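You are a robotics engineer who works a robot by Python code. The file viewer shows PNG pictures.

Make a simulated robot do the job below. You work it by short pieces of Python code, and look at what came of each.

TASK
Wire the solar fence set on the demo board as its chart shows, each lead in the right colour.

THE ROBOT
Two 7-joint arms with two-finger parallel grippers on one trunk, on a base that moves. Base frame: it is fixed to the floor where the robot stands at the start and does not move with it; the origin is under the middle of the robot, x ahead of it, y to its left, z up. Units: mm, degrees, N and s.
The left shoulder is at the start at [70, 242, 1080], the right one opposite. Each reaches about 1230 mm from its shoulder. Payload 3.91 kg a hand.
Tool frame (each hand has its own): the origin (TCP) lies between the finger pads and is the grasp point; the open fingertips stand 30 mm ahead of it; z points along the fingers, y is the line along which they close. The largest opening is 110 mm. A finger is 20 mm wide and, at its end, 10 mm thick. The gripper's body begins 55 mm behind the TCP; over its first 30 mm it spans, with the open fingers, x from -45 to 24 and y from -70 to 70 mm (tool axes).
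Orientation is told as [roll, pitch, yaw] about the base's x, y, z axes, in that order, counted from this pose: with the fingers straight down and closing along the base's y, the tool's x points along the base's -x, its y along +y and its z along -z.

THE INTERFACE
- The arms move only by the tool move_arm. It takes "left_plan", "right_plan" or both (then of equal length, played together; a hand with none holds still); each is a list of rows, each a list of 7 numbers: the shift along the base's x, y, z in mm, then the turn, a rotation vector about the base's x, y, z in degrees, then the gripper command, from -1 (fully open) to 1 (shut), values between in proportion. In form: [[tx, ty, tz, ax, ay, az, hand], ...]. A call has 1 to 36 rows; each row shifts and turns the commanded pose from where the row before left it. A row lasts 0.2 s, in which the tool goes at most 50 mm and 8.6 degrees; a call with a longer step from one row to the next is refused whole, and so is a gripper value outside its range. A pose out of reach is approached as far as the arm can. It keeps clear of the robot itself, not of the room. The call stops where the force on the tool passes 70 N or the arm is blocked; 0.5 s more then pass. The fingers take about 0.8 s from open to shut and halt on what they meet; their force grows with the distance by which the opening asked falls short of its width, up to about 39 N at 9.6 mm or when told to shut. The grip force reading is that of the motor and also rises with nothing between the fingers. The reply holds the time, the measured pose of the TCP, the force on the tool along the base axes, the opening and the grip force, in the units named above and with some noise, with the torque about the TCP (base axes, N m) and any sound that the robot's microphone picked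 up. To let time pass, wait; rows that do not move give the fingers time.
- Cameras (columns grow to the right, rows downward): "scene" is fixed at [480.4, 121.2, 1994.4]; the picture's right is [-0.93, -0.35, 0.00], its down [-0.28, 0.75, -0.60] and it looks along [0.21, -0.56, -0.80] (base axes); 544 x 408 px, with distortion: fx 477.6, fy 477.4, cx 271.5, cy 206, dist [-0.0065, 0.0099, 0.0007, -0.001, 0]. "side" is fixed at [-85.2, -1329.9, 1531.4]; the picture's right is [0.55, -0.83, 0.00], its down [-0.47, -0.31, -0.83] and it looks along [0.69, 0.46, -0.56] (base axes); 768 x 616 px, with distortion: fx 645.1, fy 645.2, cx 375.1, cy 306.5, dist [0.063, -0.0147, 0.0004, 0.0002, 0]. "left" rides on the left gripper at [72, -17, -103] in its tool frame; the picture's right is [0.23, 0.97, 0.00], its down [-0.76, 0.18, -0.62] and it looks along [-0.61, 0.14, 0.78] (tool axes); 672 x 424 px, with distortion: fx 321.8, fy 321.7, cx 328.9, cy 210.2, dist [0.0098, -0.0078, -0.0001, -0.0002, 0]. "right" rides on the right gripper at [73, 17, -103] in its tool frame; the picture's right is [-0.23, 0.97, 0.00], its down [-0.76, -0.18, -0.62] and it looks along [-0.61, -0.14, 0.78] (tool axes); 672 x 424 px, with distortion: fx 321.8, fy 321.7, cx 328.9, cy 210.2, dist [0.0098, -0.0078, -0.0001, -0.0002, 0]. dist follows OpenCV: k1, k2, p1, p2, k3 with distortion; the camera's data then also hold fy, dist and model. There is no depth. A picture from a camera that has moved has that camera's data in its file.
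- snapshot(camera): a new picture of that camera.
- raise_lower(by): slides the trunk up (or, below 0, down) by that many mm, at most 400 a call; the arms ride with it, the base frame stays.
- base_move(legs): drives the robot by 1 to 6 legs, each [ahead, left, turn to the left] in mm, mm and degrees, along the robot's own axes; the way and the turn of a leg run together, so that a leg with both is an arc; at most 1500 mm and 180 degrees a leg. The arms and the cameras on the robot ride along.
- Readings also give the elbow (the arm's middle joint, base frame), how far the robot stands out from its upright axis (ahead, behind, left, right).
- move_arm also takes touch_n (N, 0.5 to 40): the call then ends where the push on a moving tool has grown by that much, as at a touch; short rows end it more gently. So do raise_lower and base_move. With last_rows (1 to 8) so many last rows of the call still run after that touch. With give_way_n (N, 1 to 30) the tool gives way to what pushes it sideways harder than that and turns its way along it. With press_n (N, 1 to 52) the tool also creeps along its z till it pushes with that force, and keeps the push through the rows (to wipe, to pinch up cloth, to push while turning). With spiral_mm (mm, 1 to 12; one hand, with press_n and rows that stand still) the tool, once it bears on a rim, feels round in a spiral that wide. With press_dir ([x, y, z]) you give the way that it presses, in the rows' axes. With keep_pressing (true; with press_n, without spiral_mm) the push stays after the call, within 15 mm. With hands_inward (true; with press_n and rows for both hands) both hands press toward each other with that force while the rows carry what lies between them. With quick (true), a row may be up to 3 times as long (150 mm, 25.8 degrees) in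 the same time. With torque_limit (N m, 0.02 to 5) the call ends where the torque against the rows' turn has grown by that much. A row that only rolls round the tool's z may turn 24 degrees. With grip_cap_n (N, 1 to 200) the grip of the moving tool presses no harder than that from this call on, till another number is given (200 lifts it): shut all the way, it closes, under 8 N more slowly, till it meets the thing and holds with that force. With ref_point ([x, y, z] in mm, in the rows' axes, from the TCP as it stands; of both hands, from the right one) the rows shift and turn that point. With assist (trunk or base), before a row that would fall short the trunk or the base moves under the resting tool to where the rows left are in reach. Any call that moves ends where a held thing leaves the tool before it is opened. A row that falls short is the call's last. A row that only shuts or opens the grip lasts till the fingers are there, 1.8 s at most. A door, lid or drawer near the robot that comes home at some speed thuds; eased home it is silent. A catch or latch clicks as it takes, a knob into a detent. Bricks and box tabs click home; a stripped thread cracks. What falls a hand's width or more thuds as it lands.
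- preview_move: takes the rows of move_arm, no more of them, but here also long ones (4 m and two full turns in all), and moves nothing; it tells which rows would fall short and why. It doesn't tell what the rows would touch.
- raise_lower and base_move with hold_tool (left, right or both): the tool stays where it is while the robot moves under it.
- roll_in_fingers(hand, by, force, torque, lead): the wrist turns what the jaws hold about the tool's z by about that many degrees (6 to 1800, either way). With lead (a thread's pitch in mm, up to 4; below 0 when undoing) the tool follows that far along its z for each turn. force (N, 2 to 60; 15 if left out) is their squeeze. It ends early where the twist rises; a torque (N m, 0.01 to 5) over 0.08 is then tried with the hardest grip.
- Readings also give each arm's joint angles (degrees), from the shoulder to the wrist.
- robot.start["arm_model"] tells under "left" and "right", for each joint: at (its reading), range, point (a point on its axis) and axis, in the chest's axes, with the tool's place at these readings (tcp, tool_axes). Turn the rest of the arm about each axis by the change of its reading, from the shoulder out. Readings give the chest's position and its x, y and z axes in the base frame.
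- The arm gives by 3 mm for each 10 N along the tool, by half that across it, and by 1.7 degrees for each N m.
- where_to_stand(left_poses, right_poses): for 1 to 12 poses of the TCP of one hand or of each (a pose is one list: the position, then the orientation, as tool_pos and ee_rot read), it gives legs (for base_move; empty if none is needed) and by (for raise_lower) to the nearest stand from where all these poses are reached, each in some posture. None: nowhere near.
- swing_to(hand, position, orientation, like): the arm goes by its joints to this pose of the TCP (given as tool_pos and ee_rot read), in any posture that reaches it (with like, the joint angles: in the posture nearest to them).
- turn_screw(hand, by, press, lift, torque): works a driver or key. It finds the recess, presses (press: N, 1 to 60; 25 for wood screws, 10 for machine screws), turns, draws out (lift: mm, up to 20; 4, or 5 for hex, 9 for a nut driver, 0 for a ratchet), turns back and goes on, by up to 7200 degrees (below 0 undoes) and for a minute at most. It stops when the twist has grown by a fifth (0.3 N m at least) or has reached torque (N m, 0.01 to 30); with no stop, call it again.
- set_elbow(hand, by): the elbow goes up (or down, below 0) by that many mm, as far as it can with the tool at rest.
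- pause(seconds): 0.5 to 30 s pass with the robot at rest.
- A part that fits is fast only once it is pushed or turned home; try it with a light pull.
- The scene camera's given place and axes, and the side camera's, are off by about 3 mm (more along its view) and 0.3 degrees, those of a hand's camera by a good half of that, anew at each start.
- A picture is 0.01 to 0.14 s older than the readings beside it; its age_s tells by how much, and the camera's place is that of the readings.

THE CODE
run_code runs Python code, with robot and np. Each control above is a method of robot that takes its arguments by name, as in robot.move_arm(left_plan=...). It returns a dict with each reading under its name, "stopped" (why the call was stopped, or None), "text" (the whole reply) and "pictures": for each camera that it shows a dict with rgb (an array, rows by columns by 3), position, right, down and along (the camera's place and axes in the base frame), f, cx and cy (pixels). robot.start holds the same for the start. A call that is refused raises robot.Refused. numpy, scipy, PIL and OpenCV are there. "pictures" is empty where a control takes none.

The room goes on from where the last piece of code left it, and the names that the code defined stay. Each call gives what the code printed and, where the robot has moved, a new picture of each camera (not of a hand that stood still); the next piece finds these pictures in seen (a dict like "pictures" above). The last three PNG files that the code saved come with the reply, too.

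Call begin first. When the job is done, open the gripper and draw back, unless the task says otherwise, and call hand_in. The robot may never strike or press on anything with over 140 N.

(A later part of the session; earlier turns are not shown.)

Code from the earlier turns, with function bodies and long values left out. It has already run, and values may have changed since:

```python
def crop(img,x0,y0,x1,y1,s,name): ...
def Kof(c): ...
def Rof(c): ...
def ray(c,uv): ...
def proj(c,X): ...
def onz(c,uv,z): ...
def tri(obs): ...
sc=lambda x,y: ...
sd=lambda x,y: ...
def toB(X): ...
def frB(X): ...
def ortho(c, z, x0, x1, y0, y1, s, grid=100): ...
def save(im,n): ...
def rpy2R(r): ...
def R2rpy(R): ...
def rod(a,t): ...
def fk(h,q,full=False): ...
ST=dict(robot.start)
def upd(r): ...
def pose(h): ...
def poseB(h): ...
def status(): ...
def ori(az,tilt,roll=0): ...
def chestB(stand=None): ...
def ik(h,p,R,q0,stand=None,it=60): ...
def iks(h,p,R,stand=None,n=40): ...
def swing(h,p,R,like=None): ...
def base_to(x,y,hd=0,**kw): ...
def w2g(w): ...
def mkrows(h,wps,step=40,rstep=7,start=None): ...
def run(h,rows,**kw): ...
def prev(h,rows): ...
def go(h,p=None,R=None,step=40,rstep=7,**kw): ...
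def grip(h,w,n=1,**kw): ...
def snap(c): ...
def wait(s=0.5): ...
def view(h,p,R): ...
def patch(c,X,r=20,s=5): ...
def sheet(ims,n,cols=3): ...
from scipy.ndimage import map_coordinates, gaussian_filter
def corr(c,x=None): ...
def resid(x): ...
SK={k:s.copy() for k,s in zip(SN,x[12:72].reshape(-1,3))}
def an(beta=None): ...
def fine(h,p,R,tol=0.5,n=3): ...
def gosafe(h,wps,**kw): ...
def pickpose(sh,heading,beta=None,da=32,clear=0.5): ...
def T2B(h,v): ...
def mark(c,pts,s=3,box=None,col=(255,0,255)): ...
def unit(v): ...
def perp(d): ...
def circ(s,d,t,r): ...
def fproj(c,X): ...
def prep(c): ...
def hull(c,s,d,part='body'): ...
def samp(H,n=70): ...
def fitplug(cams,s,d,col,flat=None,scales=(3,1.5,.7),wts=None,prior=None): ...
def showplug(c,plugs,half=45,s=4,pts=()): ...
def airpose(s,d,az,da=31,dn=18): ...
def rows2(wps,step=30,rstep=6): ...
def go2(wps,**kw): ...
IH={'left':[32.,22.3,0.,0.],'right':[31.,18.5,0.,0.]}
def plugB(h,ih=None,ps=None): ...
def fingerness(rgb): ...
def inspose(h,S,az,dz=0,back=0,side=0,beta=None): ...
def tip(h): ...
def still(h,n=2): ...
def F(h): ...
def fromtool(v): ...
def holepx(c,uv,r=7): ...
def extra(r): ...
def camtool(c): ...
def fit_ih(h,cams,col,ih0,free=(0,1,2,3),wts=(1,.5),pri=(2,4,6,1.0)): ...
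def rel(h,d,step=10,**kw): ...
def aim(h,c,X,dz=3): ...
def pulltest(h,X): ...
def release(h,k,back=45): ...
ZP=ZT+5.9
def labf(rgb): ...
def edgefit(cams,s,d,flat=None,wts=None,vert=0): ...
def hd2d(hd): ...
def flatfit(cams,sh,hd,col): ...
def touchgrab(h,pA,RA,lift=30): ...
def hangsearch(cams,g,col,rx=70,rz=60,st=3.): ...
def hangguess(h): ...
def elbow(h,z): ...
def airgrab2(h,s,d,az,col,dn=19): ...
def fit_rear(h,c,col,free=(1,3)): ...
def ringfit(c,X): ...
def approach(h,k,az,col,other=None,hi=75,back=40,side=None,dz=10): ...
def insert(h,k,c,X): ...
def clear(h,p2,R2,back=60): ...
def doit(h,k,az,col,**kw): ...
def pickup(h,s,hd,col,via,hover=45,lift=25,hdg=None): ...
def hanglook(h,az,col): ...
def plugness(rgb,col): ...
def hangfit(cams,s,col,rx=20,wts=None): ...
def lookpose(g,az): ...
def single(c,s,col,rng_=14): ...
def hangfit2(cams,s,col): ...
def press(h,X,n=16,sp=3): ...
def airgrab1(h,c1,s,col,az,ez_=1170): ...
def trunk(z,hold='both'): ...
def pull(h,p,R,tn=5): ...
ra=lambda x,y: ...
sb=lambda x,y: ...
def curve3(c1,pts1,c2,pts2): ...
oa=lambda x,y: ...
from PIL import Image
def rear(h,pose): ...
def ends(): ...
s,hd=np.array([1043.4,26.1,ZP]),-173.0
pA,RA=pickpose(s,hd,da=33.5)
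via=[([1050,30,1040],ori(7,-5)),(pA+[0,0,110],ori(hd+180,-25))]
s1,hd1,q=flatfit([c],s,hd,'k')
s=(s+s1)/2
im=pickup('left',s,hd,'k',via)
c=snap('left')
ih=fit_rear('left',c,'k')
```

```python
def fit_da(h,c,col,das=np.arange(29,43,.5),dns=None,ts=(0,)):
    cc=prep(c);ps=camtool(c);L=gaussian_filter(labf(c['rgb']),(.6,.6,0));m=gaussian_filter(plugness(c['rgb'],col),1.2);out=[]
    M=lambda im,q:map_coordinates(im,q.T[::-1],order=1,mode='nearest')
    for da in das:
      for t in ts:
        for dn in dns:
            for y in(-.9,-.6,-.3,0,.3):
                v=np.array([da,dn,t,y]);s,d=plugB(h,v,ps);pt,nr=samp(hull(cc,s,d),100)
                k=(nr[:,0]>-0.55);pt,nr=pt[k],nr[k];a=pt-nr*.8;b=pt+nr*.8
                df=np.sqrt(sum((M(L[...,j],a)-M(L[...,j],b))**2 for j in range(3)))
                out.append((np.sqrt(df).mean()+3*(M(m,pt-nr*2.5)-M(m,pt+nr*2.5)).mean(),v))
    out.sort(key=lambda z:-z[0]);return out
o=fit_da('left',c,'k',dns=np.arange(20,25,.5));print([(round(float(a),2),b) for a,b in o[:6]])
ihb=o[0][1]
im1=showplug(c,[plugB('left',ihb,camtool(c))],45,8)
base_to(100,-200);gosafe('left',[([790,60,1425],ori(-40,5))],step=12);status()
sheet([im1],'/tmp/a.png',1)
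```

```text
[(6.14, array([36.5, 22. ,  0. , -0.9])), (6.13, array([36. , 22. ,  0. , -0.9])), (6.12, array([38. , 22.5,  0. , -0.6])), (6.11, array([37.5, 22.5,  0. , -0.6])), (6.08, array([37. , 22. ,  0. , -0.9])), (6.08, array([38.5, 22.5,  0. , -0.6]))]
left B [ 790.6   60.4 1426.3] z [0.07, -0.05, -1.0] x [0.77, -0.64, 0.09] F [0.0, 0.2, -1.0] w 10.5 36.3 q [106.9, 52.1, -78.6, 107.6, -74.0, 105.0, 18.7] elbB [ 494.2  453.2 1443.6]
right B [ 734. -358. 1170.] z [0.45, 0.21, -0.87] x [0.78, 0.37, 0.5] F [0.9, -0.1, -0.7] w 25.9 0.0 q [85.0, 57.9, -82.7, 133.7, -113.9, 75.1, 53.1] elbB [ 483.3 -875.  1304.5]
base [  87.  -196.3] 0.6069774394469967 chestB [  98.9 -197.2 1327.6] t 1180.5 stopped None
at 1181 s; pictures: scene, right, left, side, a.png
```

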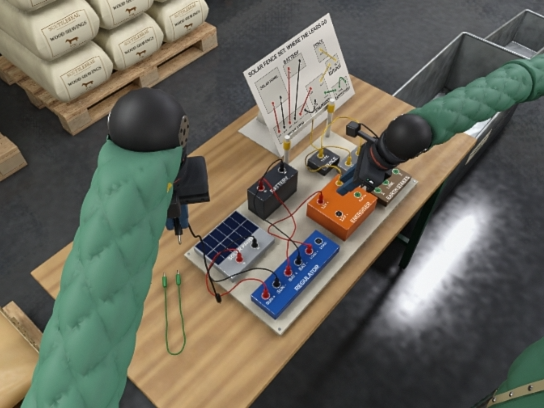

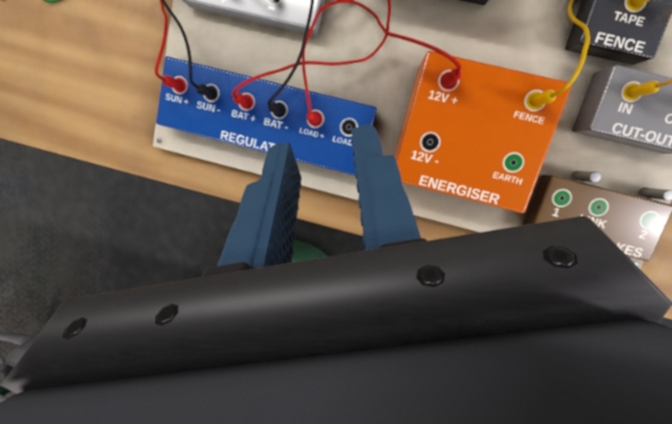

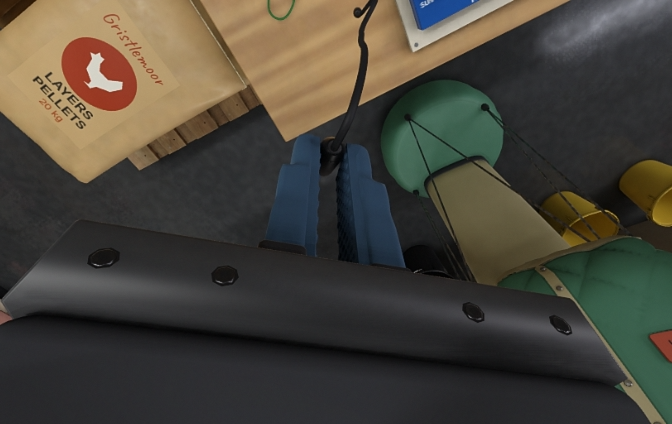

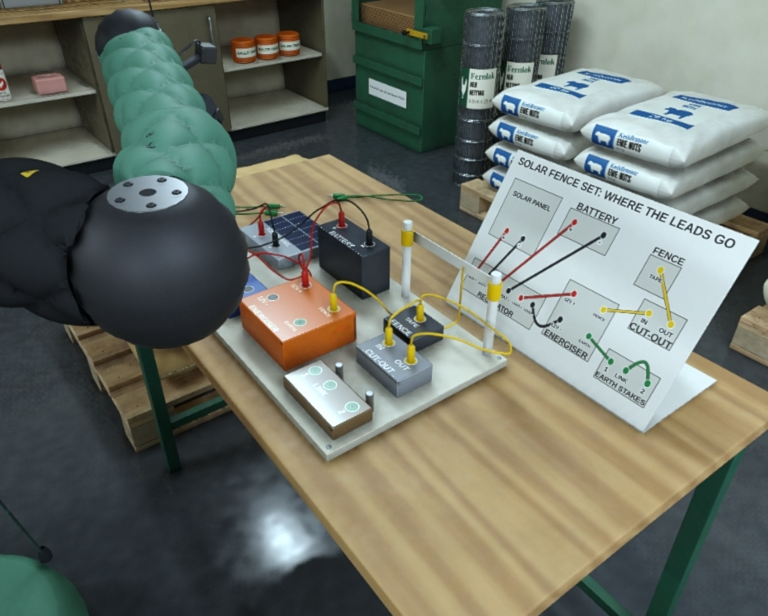

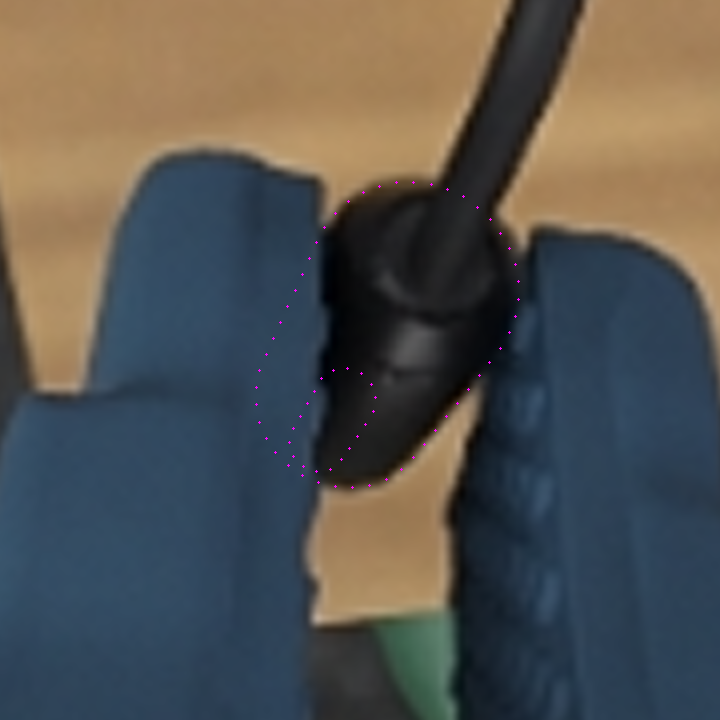

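```python
IH['left']=np.array([37.5,22.4,0,-.5])
c1,s,q=hanglook('right',45,'k')
if q>.45:
    s,d,c3,im=airgrab1('right',c1,s,'k',45);sheet(im,'/tmp/a.png',4)
status()
```

```text
guess [ 832.8   25.2 1021.3] found [ 825.8   33.2 1009.3] 0.9919982945654128 elb [ 630.5 -660.1 1171.3]
   right miss 0.7 depth 5.6 (np.float32(0.94), np.float64(-0.3))
   right miss 0.9 depth 4.0 (np.float32(0.87), np.float64(-0.2))
   scene miss 1.9 depth -0.1 (np.float32(0.63), 0)
   ('side', 'skip', np.float32(0.03))
hang [ 826.9   33.1 1007.7]
left B [ 791.    62.3 1424. ] z [0.07, -0.05, -1.0] x [0.77, -0.64, 0.09] F [0.2, 0.1, -0.4] w 10.5 36.6 q [106.9, 52.0, -78.6, 107.8, -74.0, 105.0, 19.0] elbB [ 495.4  453.7 1440.9]
right B [ 780.3   -8.5 1043.7] z [0.5, 0.5, -0.71] x [0.5, 0.5, 0.71] F [0.0, -0.4, 0.5] w 46.2 0.0 q [73.9, 22.5, -89.5, 114.3, -142.4, 61.8, 56.1] elbB [ 654.2 -607.2 1190.2]
base [  87.  -196.3] 0.6069774394469967 chestB [ 101.3 -193.4 1329.5] t 1192.8 stopped None
at 1193 s; pictures: scene, right, side, a.png
```

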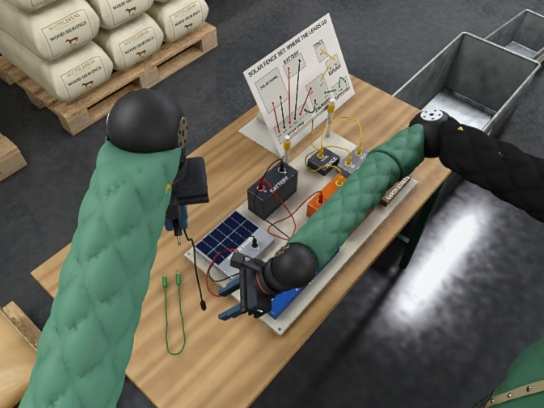

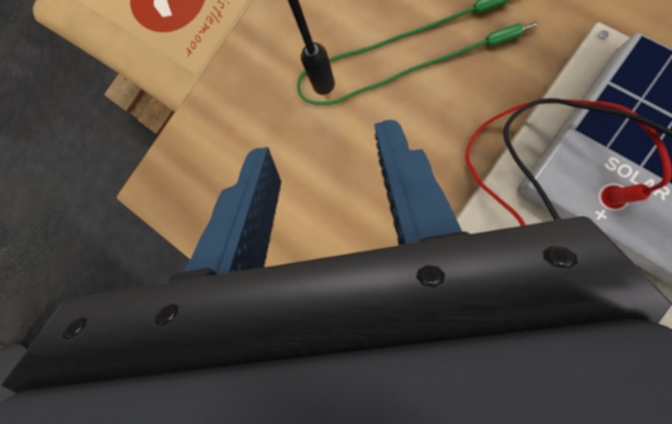

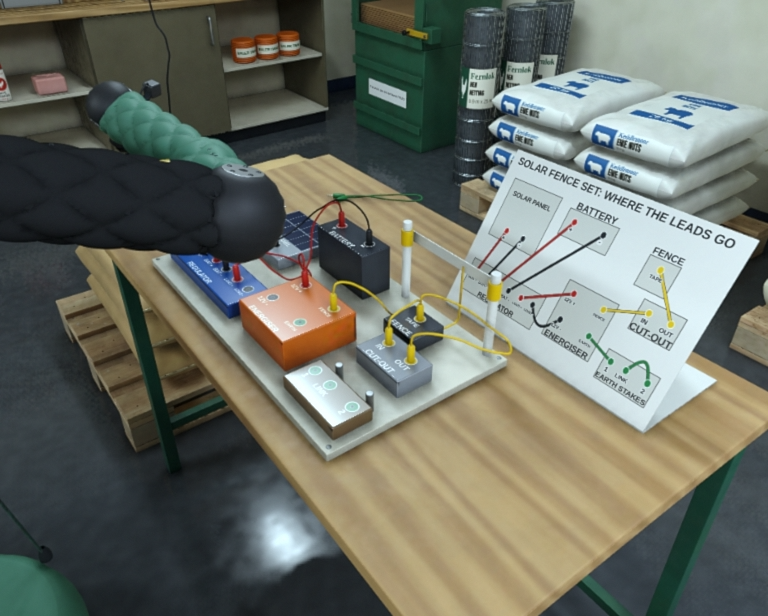

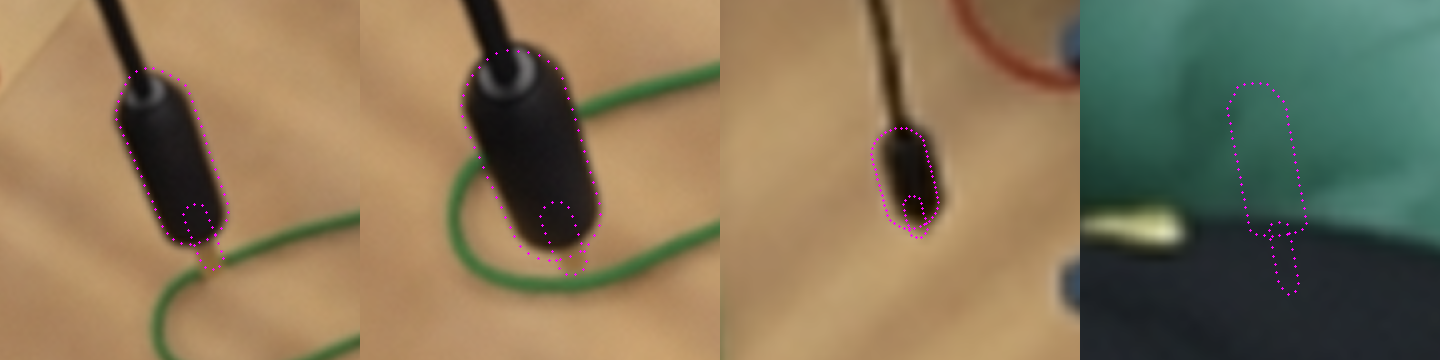

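```python
c4,c5=airgrab2('right',s+[0,0,1],d,45,'k')
sheet([showplug(k,[plugB('right',None,camtool(k))]) for k in (c4,c5)],'/tmp/a.png',2);status()
if 9.5<ST['right_grip_width']<11.2:
    go2([{'left':([770,50,1300],ori(-35,15)),'right':([830,-130,1110],ori(40,35))},{'left':([790,-50,1190],ori(-25,30)),'right':([830,-280,1190],ori(25,30))}],step=18,rstep=4)
    base_to(70,-370);trunk(1250);status()
```

```text
w 10.6 38.6 [-0.6  0.2 -0.5]
[33.  18.5  0.  -0.9]
left B [ 791.    62.2 1424. ] z [0.07, -0.05, -1.0] x [0.77, -0.64, 0.09] F [0.0, 0.6, -0.8] w 10.5 36.1 q [107.1, 51.9, -78.6, 107.7, -73.9, 105.2, 19.0] elbB [ 495.4  450.7 1440.5]
right B [ 814.5   19.8 1044.5] z [0.5, 0.5, -0.71] x [0.5, 0.5, 0.71] F [-0.5, 0.4, -0.5] w 10.6 38.6 q [74.9, 19.3, -89.4, 108.3, -140.6, 59.6, 54.2] elbB [ 666.1 -577.5 1195.3]
base [  87.  -196.3] 0.6069774394469967 chestB [ 100.4 -193.9 1326.7] t 1198.0 stopped None
left B [ 771.7 -219.2 1191.2] z [0.45, -0.22, -0.87] x [0.78, -0.37, 0.5] F [0.0, 0.1, 0.4] w 10.5 36.3 q [94.4, 51.7, -81.6, 124.8, -103.8, 77.8, 49.0] elbB [ 498.3  282.7 1287.4]
right B [ 813.2 -450.9 1189.6] z [0.46, 0.21, -0.87] x [0.78, 0.37, 0.5] F [0.1, 1.0, -0.4] w 10.6 39.3 q [92.4, 44.7, -80.0, 118.9, -106.4, 80.0, 50.5] elbB [ 555.9 -955.7 1273.5]
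base [  71.4 -368.1] 0.20697743944699454 chestB [  82.5 -364.6 1251.2] t 1207.0 stopped None
at 1207 s; pictures: scene, right, left, side, a.png
```

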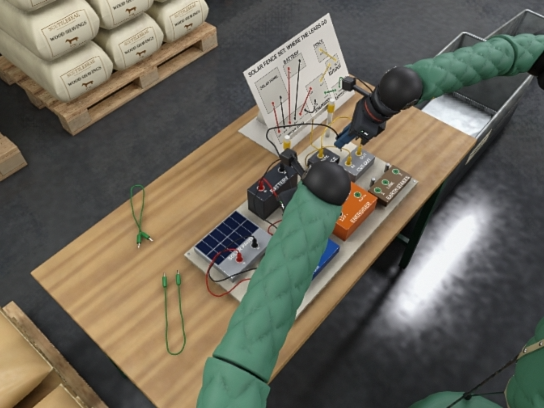

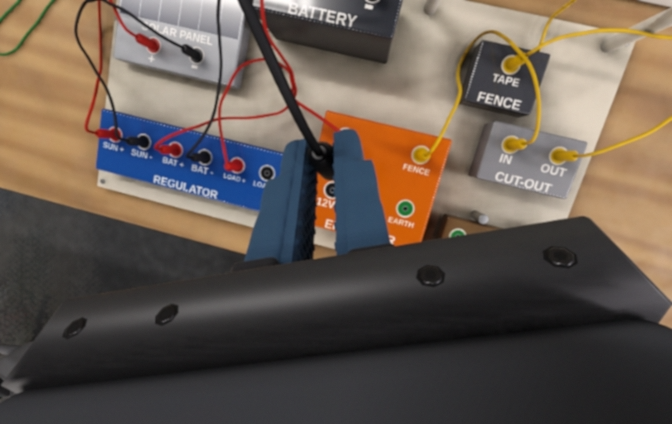

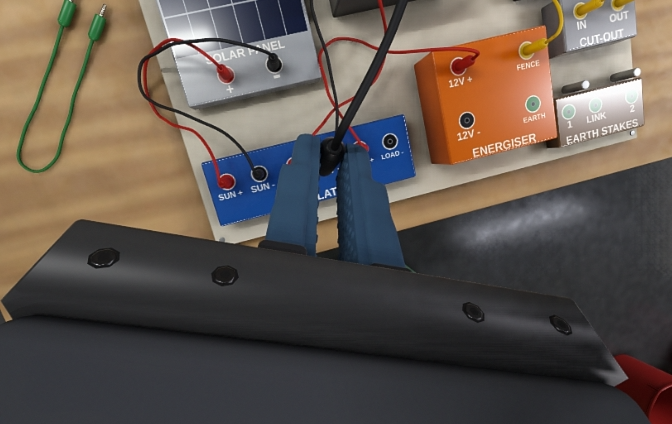

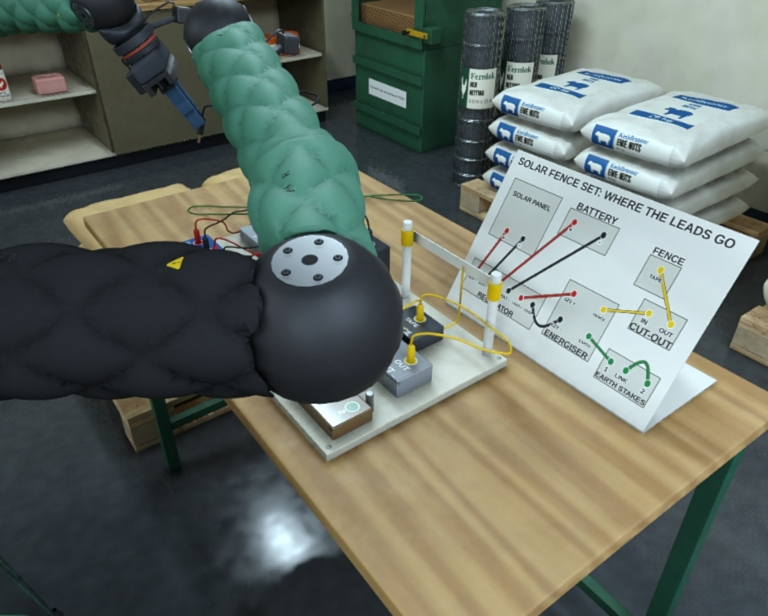

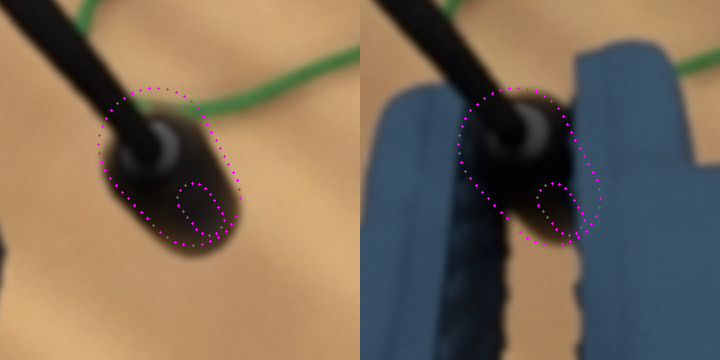

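```python
go2([{'left':([780,-205,1130],ori(-25,45)),'right':([780,-445,1110],ori(15,45))}],step=15,rstep=3)
ok,im=doit('right','12-',10,'k',other=([790,-210,1095],ori(-25,45)),hi=70,back=40)
sheet(im,'/tmp/a.png',3);status()
```

```text
ring [-0.7 -0.9  0. ] 0.03 48 8.73 ih [33.  18.2  0.  -0.6] was [33.  18.5  0.  -0.9] elb [ 469.4  308.3 1224.5] [ 539.5 -959.5 1144.1]
STOP right stopped in row 5 (right hand): it sank and bears again, or is held from two sides; the commanded pose is now the measured one
["right joints allow a turn about the tool's z of: [120.0, -300.0]", 'the right tool went since the first touch: [-0.6, 0.4, -14.3]', 'heard: snap']
tip [  0.9  -0.3 -15.2] [  0.7   2.  -14.9] F [-0.4  0.6  2.1] w 10.6
pull held True rise 0.0 F [-0.8  0.4 -3.2] after 0.1 []
12- IN
left B [ 787.5 -212.1 1095.3] z [0.64, -0.29, -0.71] x [0.64, -0.3, 0.71] F [-0.1, 0.1, -0.9] w 10.5 36.0 q [84.7, 55.8, -85.8, 128.8, -129.0, 62.9, 55.9] elbB [ 468.9  307.6 1224.4]
right B [ 733.5 -446.   988. ] z [0.72, 0.14, -0.68] x [0.67, 0.12, 0.73] F [-0.2, -0.3, -0.2] w 25.4 0.0 q [73.9, 46.5, -89.7, 133.3, -152.3, 79.4, 81.8] elbB [ 528.8 -971.7 1139. ]
base [  71.4 -368.1] 0.10697743944699667 chestB [  80.8 -364.2 1249.6] t 1226.7 stopped None
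at 1227 s; pictures: scene, right, left, side, a.png
```

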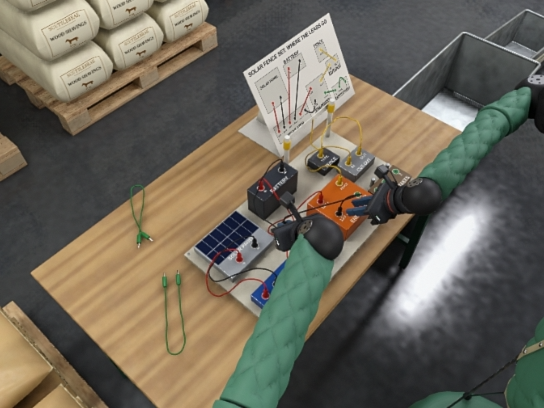

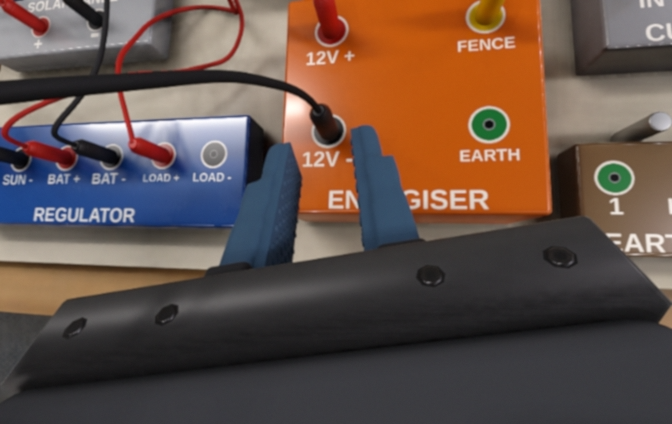

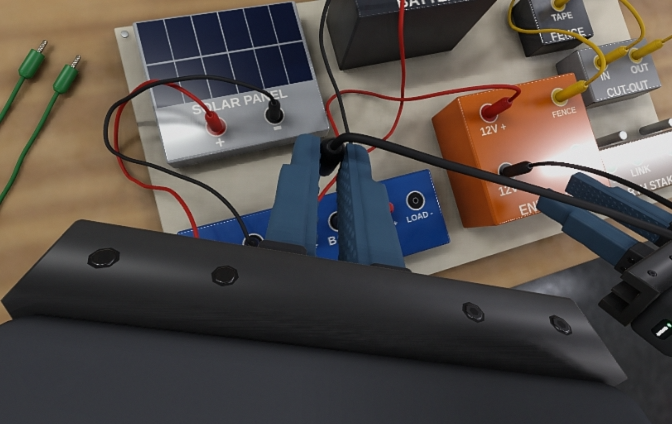

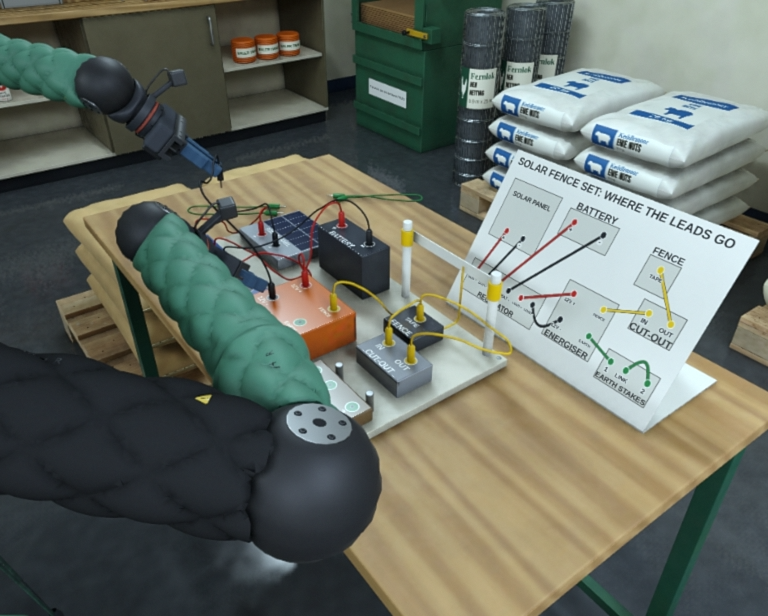

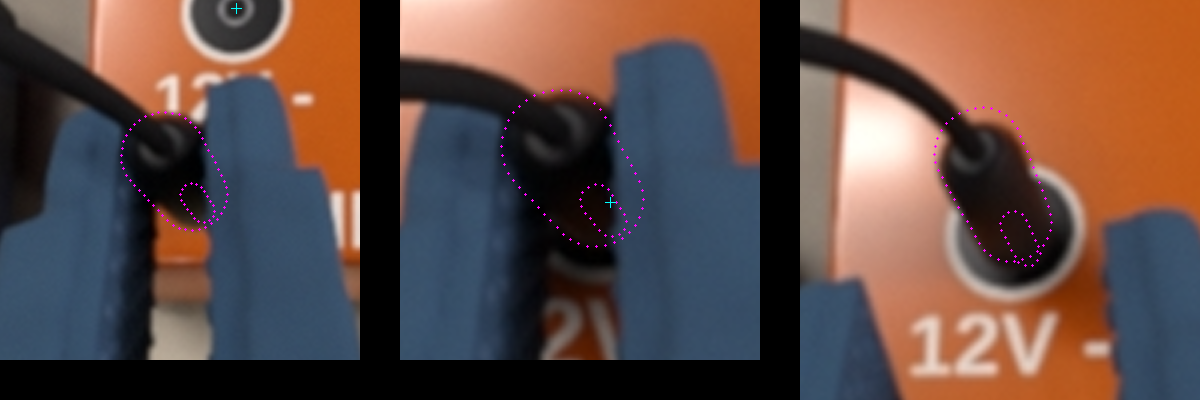

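```python
p,R=poseB('right')
gosafe('right',[(p-R[:,2]*50+[0,-20,0],None),([730,-560,1070],ori(45,45))],step=25)
go2([{'left':([810,-290,1060],ori(-15,45))}],step=15,rstep=3);wait(.8)
cr=snap('right');cd=snap('side')
sheet([showplug(cr,[plugB('left',None,poseB('left'))],45,6),showplug(cd,[plugB('left',None,poseB('left'))],30,9)],'/tmp/a.png',2);status()
```

```text
left B [ 810.3 -288.1 1059.5] z [0.68, -0.18, -0.71] x [0.68, -0.19, 0.71] F [-0.5, 1.7, 0.0] w 10.5 36.1 q [80.7, 44.2, -86.6, 124.6, -139.5, 73.2, 70.6] elbB [ 543.2  232.4 1193.1]
right B [ 728.2 -557.6 1072.2] z [0.5, 0.5, -0.71] x [0.5, 0.5, 0.71] F [0.2, 0.0, 0.6] w 25.4 0.1 q [83.9, 67.7, -89.3, 132.9, -115.6, 46.4, 29.2] elbB [  384.6 -1088.9  1231.1]
base [  71.4 -368.1] 0.20697743944699454 chestB [  82.2 -366.1 1258.2] t 1232.5 stopped None
at 1233 s; pictures: scene, right, left, side, a.png
```

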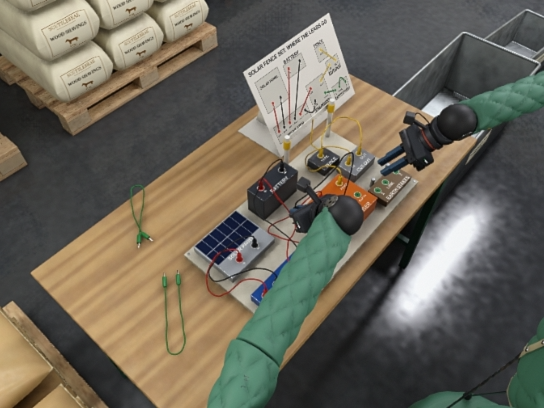

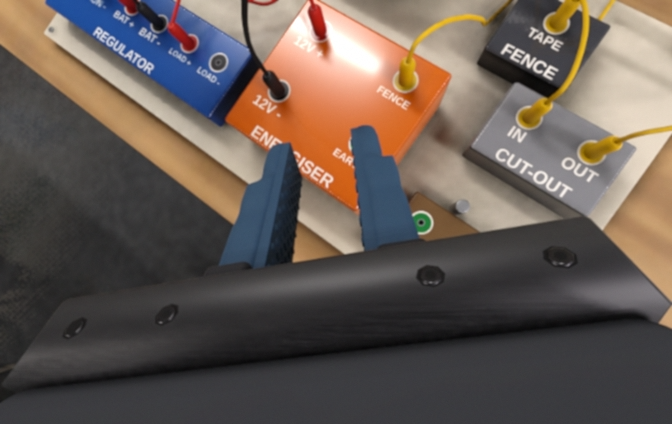

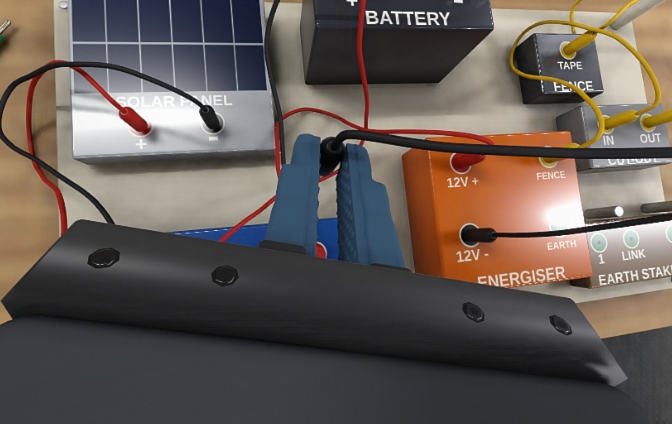

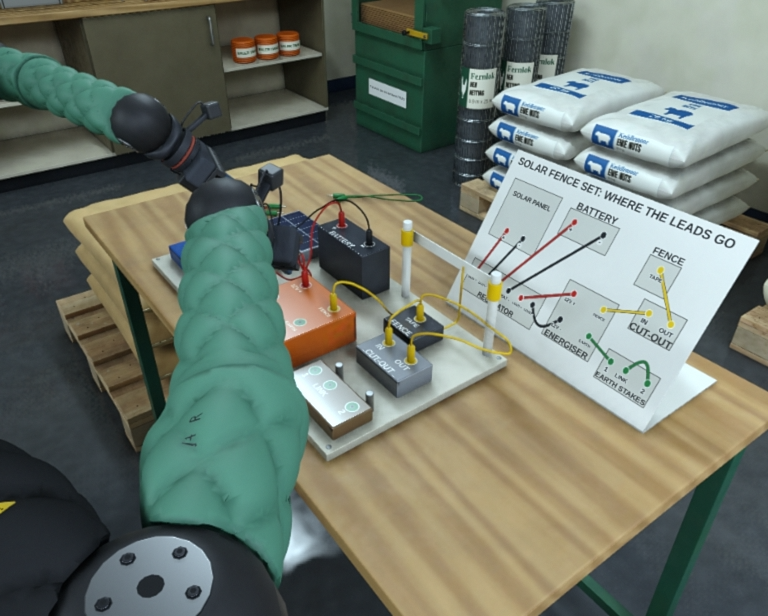

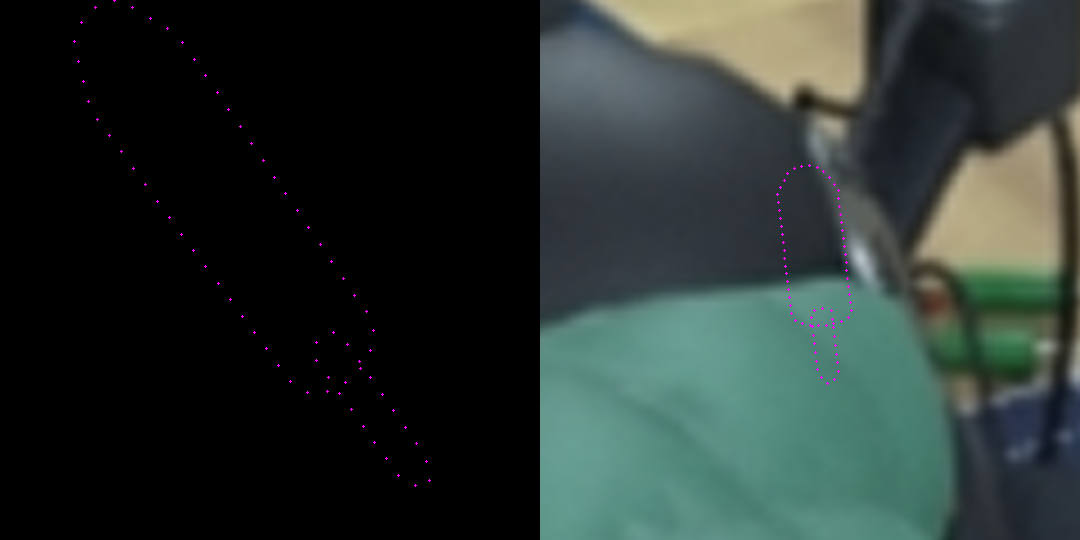

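```python
o=approach('left','LOAD-',-10,'k',hi=70,back=40);c,X,good=o;print(good)
cr=snap('right')
sheet([showplug(c,[plugB('left',None,camtool(c))],70,4,[X]),showplug(cr,[plugB('left',None,poseB('left'))],35,8)],'/tmp/a.png',2);status()
```

```text
ring [ 0.1 -0.   0. ] 0.06 48 9.1 ih [37.5 23.4  0.   0.3] was [37.5 22.4  0.  -0.5] elb [ 569.5  187.2 1112.6] [  384.6 -1091.6  1230.2]
True
left B [ 718.1 -342.4  957. ] z [0.7, -0.12, -0.7] x [0.69, -0.12, 0.71] F [-0.4, 1.6, 0.1] w 10.5 36.6 q [73.2, 37.8, -92.3, 130.8, -153.7, 84.4, 85.6] elbB [ 569.5  187.2 1112.6]
right B [ 727.7 -557.7 1072.4] z [0.5, 0.5, -0.71] x [0.5, 0.5, 0.71] F [0.2, -0.8, -0.7] w 25.4 0.1 q [85.6, 67.8, -89.7, 133.0, -114.1, 46.9, 29.0] elbB [  384.6 -1091.6  1230.2]
base [  71.4 -368.1] 0.20697743944699454 chestB [  81.2 -367.  1246.1] t 1236.1 stopped None
at 1236 s; pictures: scene, left, side, a.png
```

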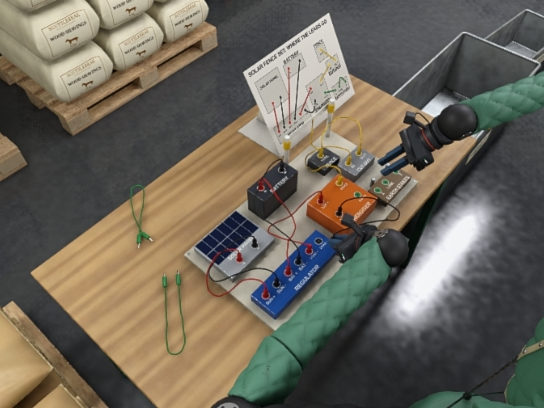

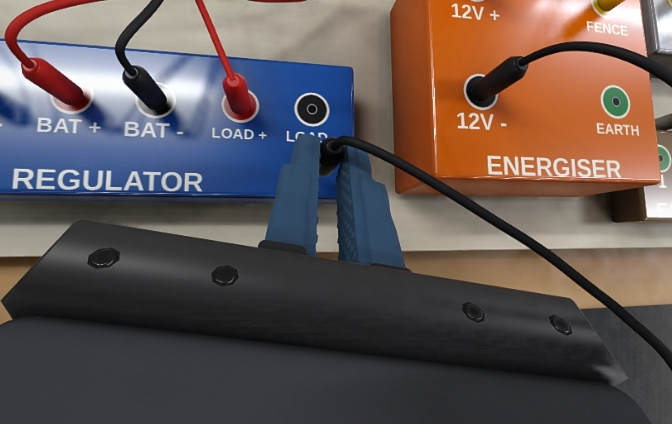

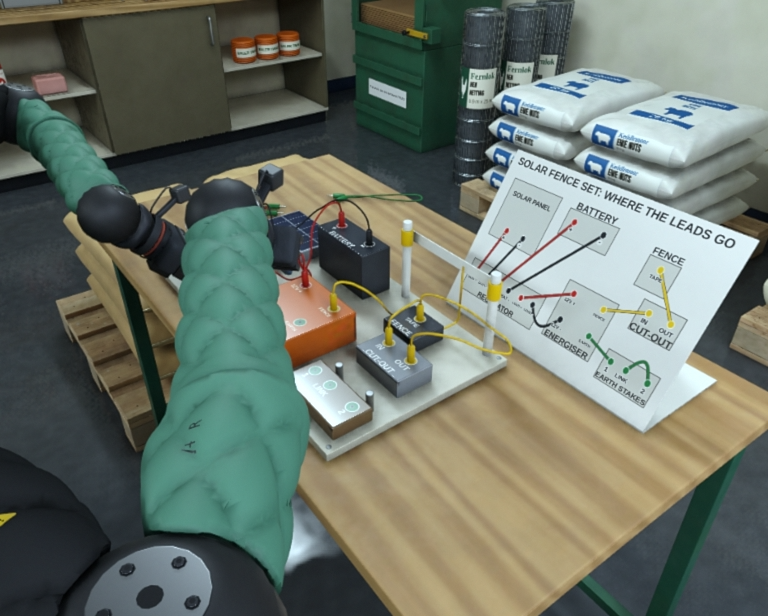

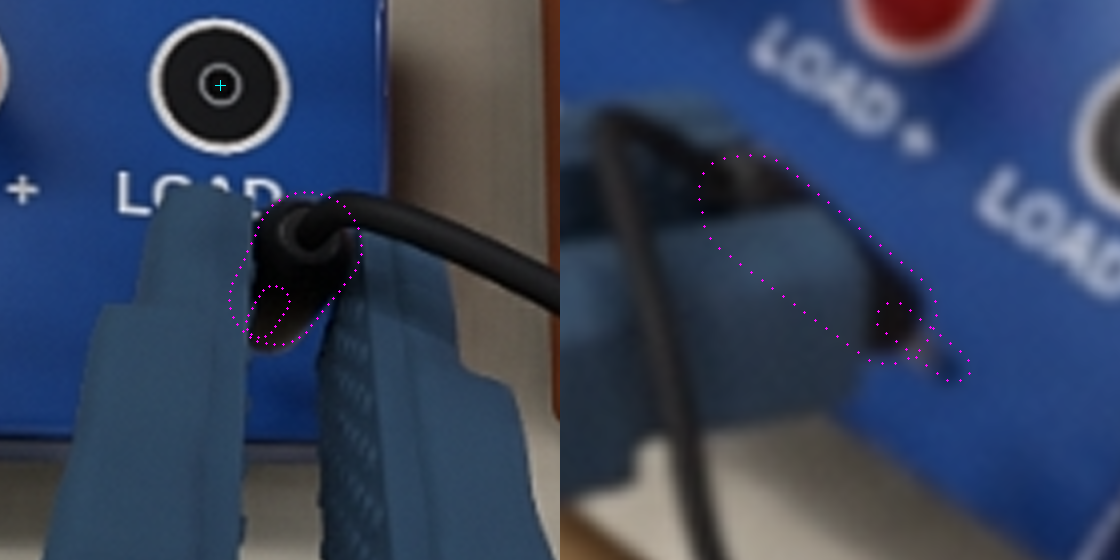

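```python
IH['left']=np.array([37.,22.5,0,-.3])
gosafe('left',[([730,-335,1030],ori(-10,45)),([830,-200,1110],ori(10,15))],step=15,rstep=3);wait(.8)
a=snap('scene')['rgb'][130:290,240:440]
gosafe('left',[([850,-320,1040],ori(10,10))],step=12,rstep=3);wait(.8)
b=snap('scene')['rgb'][130:290,240:440]
Image.fromarray(np.hstack([a,b])).resize((1600,640),Image.BICUBIC).save('/tmp/a.png');status()
```

```text
left B [ 848.7 -322.7 1039.3] z [0.17, 0.03, -0.99] x [0.97, 0.17, 0.17] F [0.0, -1.1, 0.1] w 10.5 36.2 q [82.0, 31.5, -80.9, 104.2, -105.6, 94.6, 80.6] elbB [ 613.6  132.1 1180.6]
right B [ 728.6 -558.2 1072.6] z [0.5, 0.5, -0.71] x [0.5, 0.5, 0.71] F [-0.1, 0.9, -0.3] w 25.4 0.1 q [85.9, 67.8, -89.5, 133.2, -113.8, 47.1, 29.0] elbB [  385.5 -1092.6  1225.9]
base [  71.4 -368.1] 0.10697743944699667 chestB [  82.6 -365.9 1242. ] t 1244.8 stopped None
at 1245 s; pictures: scene, left, side, a.png
```

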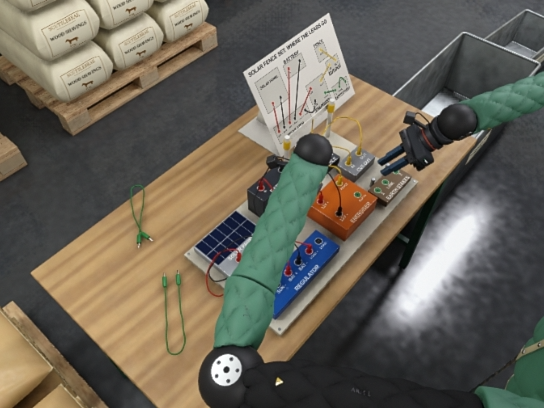

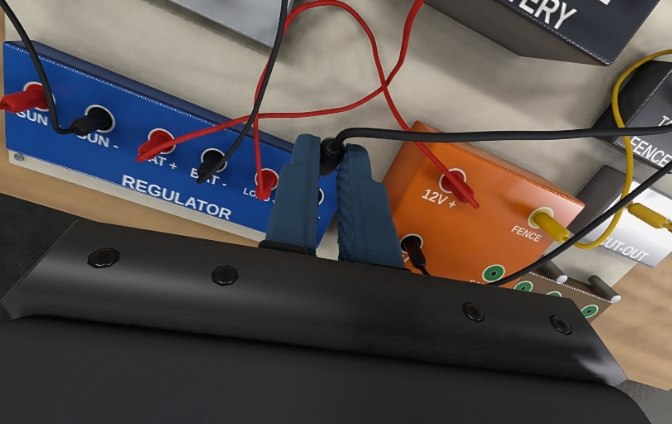

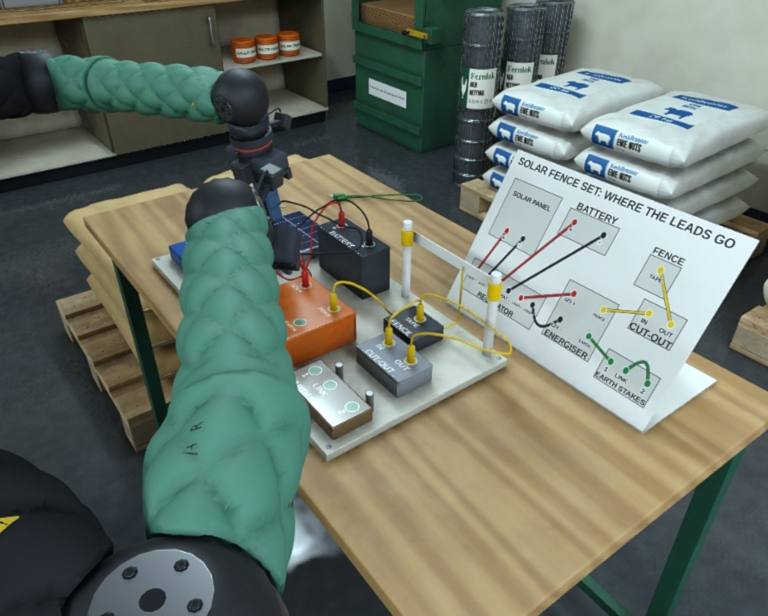

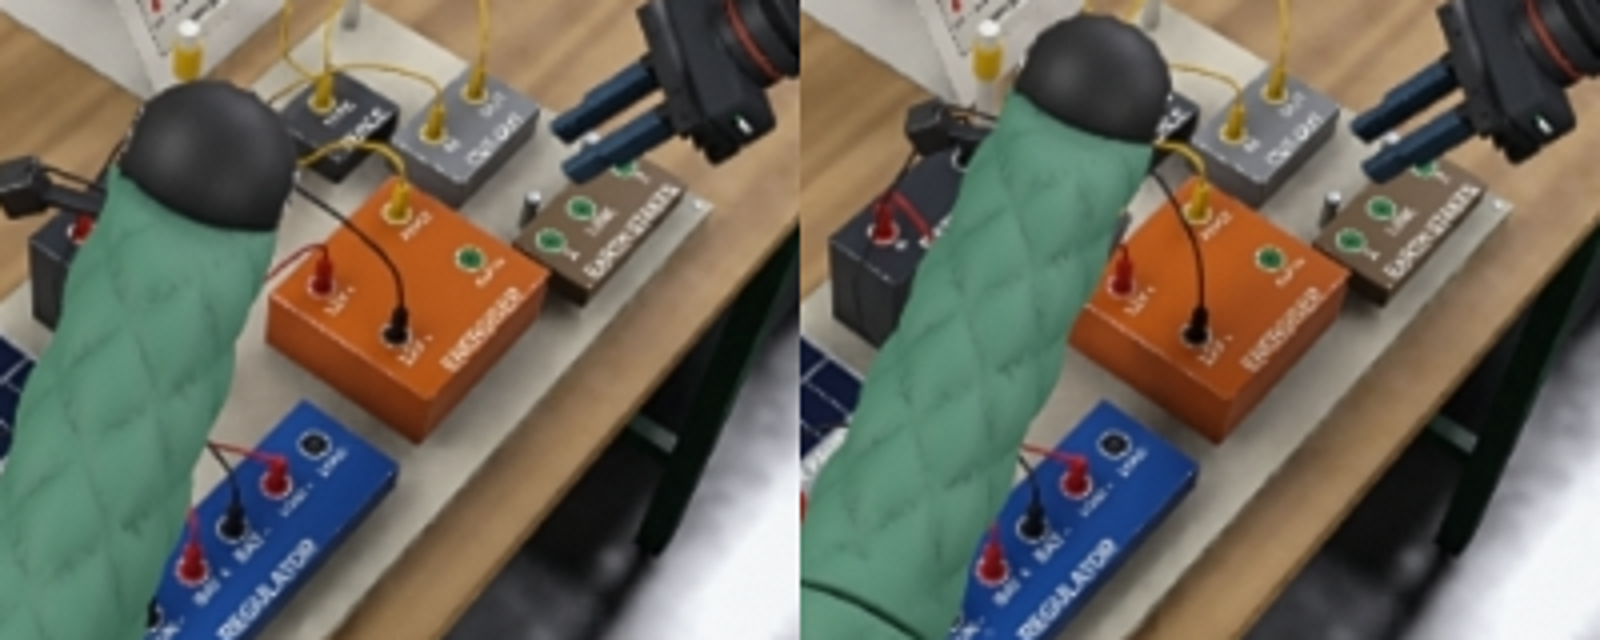

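```python
gosafe('left',[([810,-340,1000],ori(8,15)),([775,-345,975],ori(5,30)),inspose('left',SK['LOAD-'],3,10,30,-6)],step=10,rstep=2.5);wait(1.)
c=snap('left');X,rms,n,rad=ringfit(corr(c),SK['LOAD-']);print(X-SK['LOAD-'],rms,n,rad)
o=fit_da('left',c,'k',das=[37.],dns=np.arange(20,25,.25));print(o[:3])
sheet([showplug(c,[plugB('left',None,camtool(c))],70,4,[X])],'/tmp/a.png',1);status()
```

```text
[1.  1.2 0. ] 0.053160953901211554 33 9.075305447933822
[(np.float32(3.896015), array([37. , 22.5,  0. , -0.6])), (np.float32(3.8959546), array([37. , 22.2,  0. , -0.6])), (np.float32(3.8875303), array([37. , 22.2,  0. , -0.3]))]
left B [ 729.4 -348.5  958.2] z [0.7, 0.04, -0.71] x [0.71, 0.04, 0.71] F [0.7, 0.5, -0.5] w 10.5 35.8 q [76.5, 33.1, -95.4, 127.8, -151.7, 93.4, 98.0] elbB [ 595.9  145.2 1135.9]
right B [ 728.6 -558.2 1072.6] z [0.5, 0.5, -0.71] x [0.5, 0.5, 0.71] F [0.1, 0.4, -0.5] w 25.4 0.1 q [85.2, 67.7, -89.5, 133.0, -114.4, 46.9, 29.1] elbB [  385.9 -1090.7  1230.1]
base [  71.4 -368.1] 0.20697743944699454 chestB [  81.1 -366.5 1248.3] t 1250.3 stopped None
at 1251 s; pictures: scene, left, side, a.png
```

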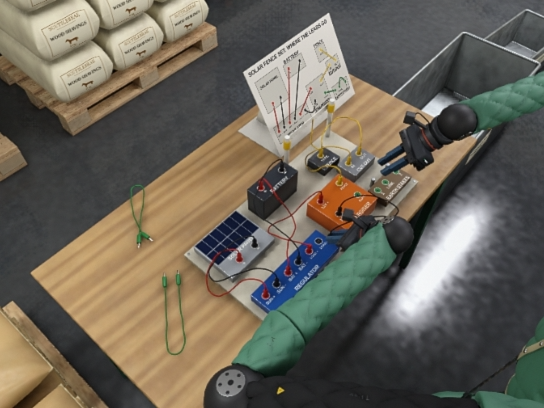

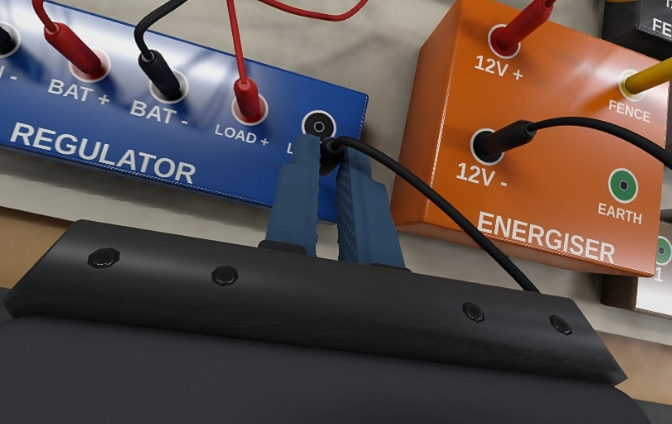

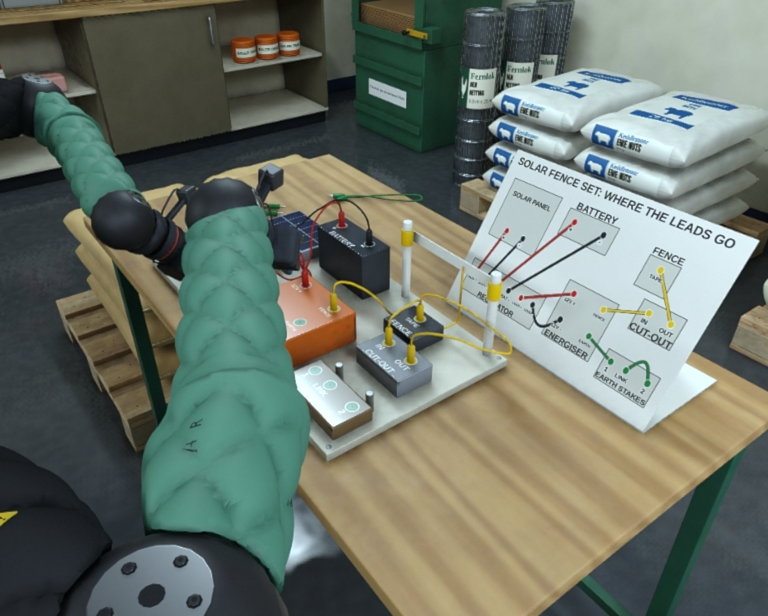

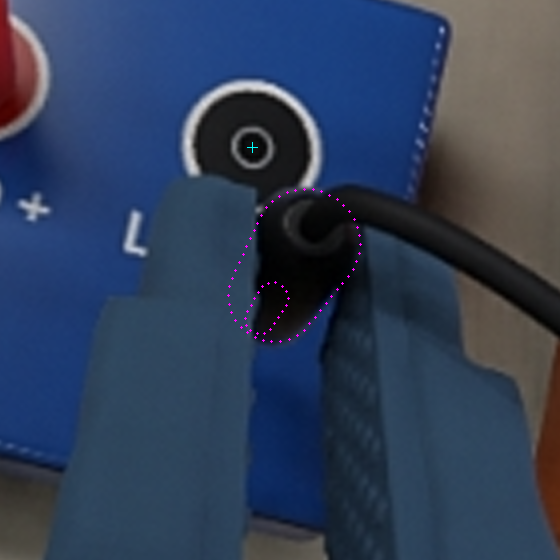

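```python
cr=snap('right');save(cr['rgb'],'/tmp/a.png')
Image.fromarray(snap('scene')['rgb'][160:270,300:440]).resize((1120,880),Image.BICUBIC).save('/tmp/b.png')
```

```text
at 1251 s; pictures: a.png, b.png
```

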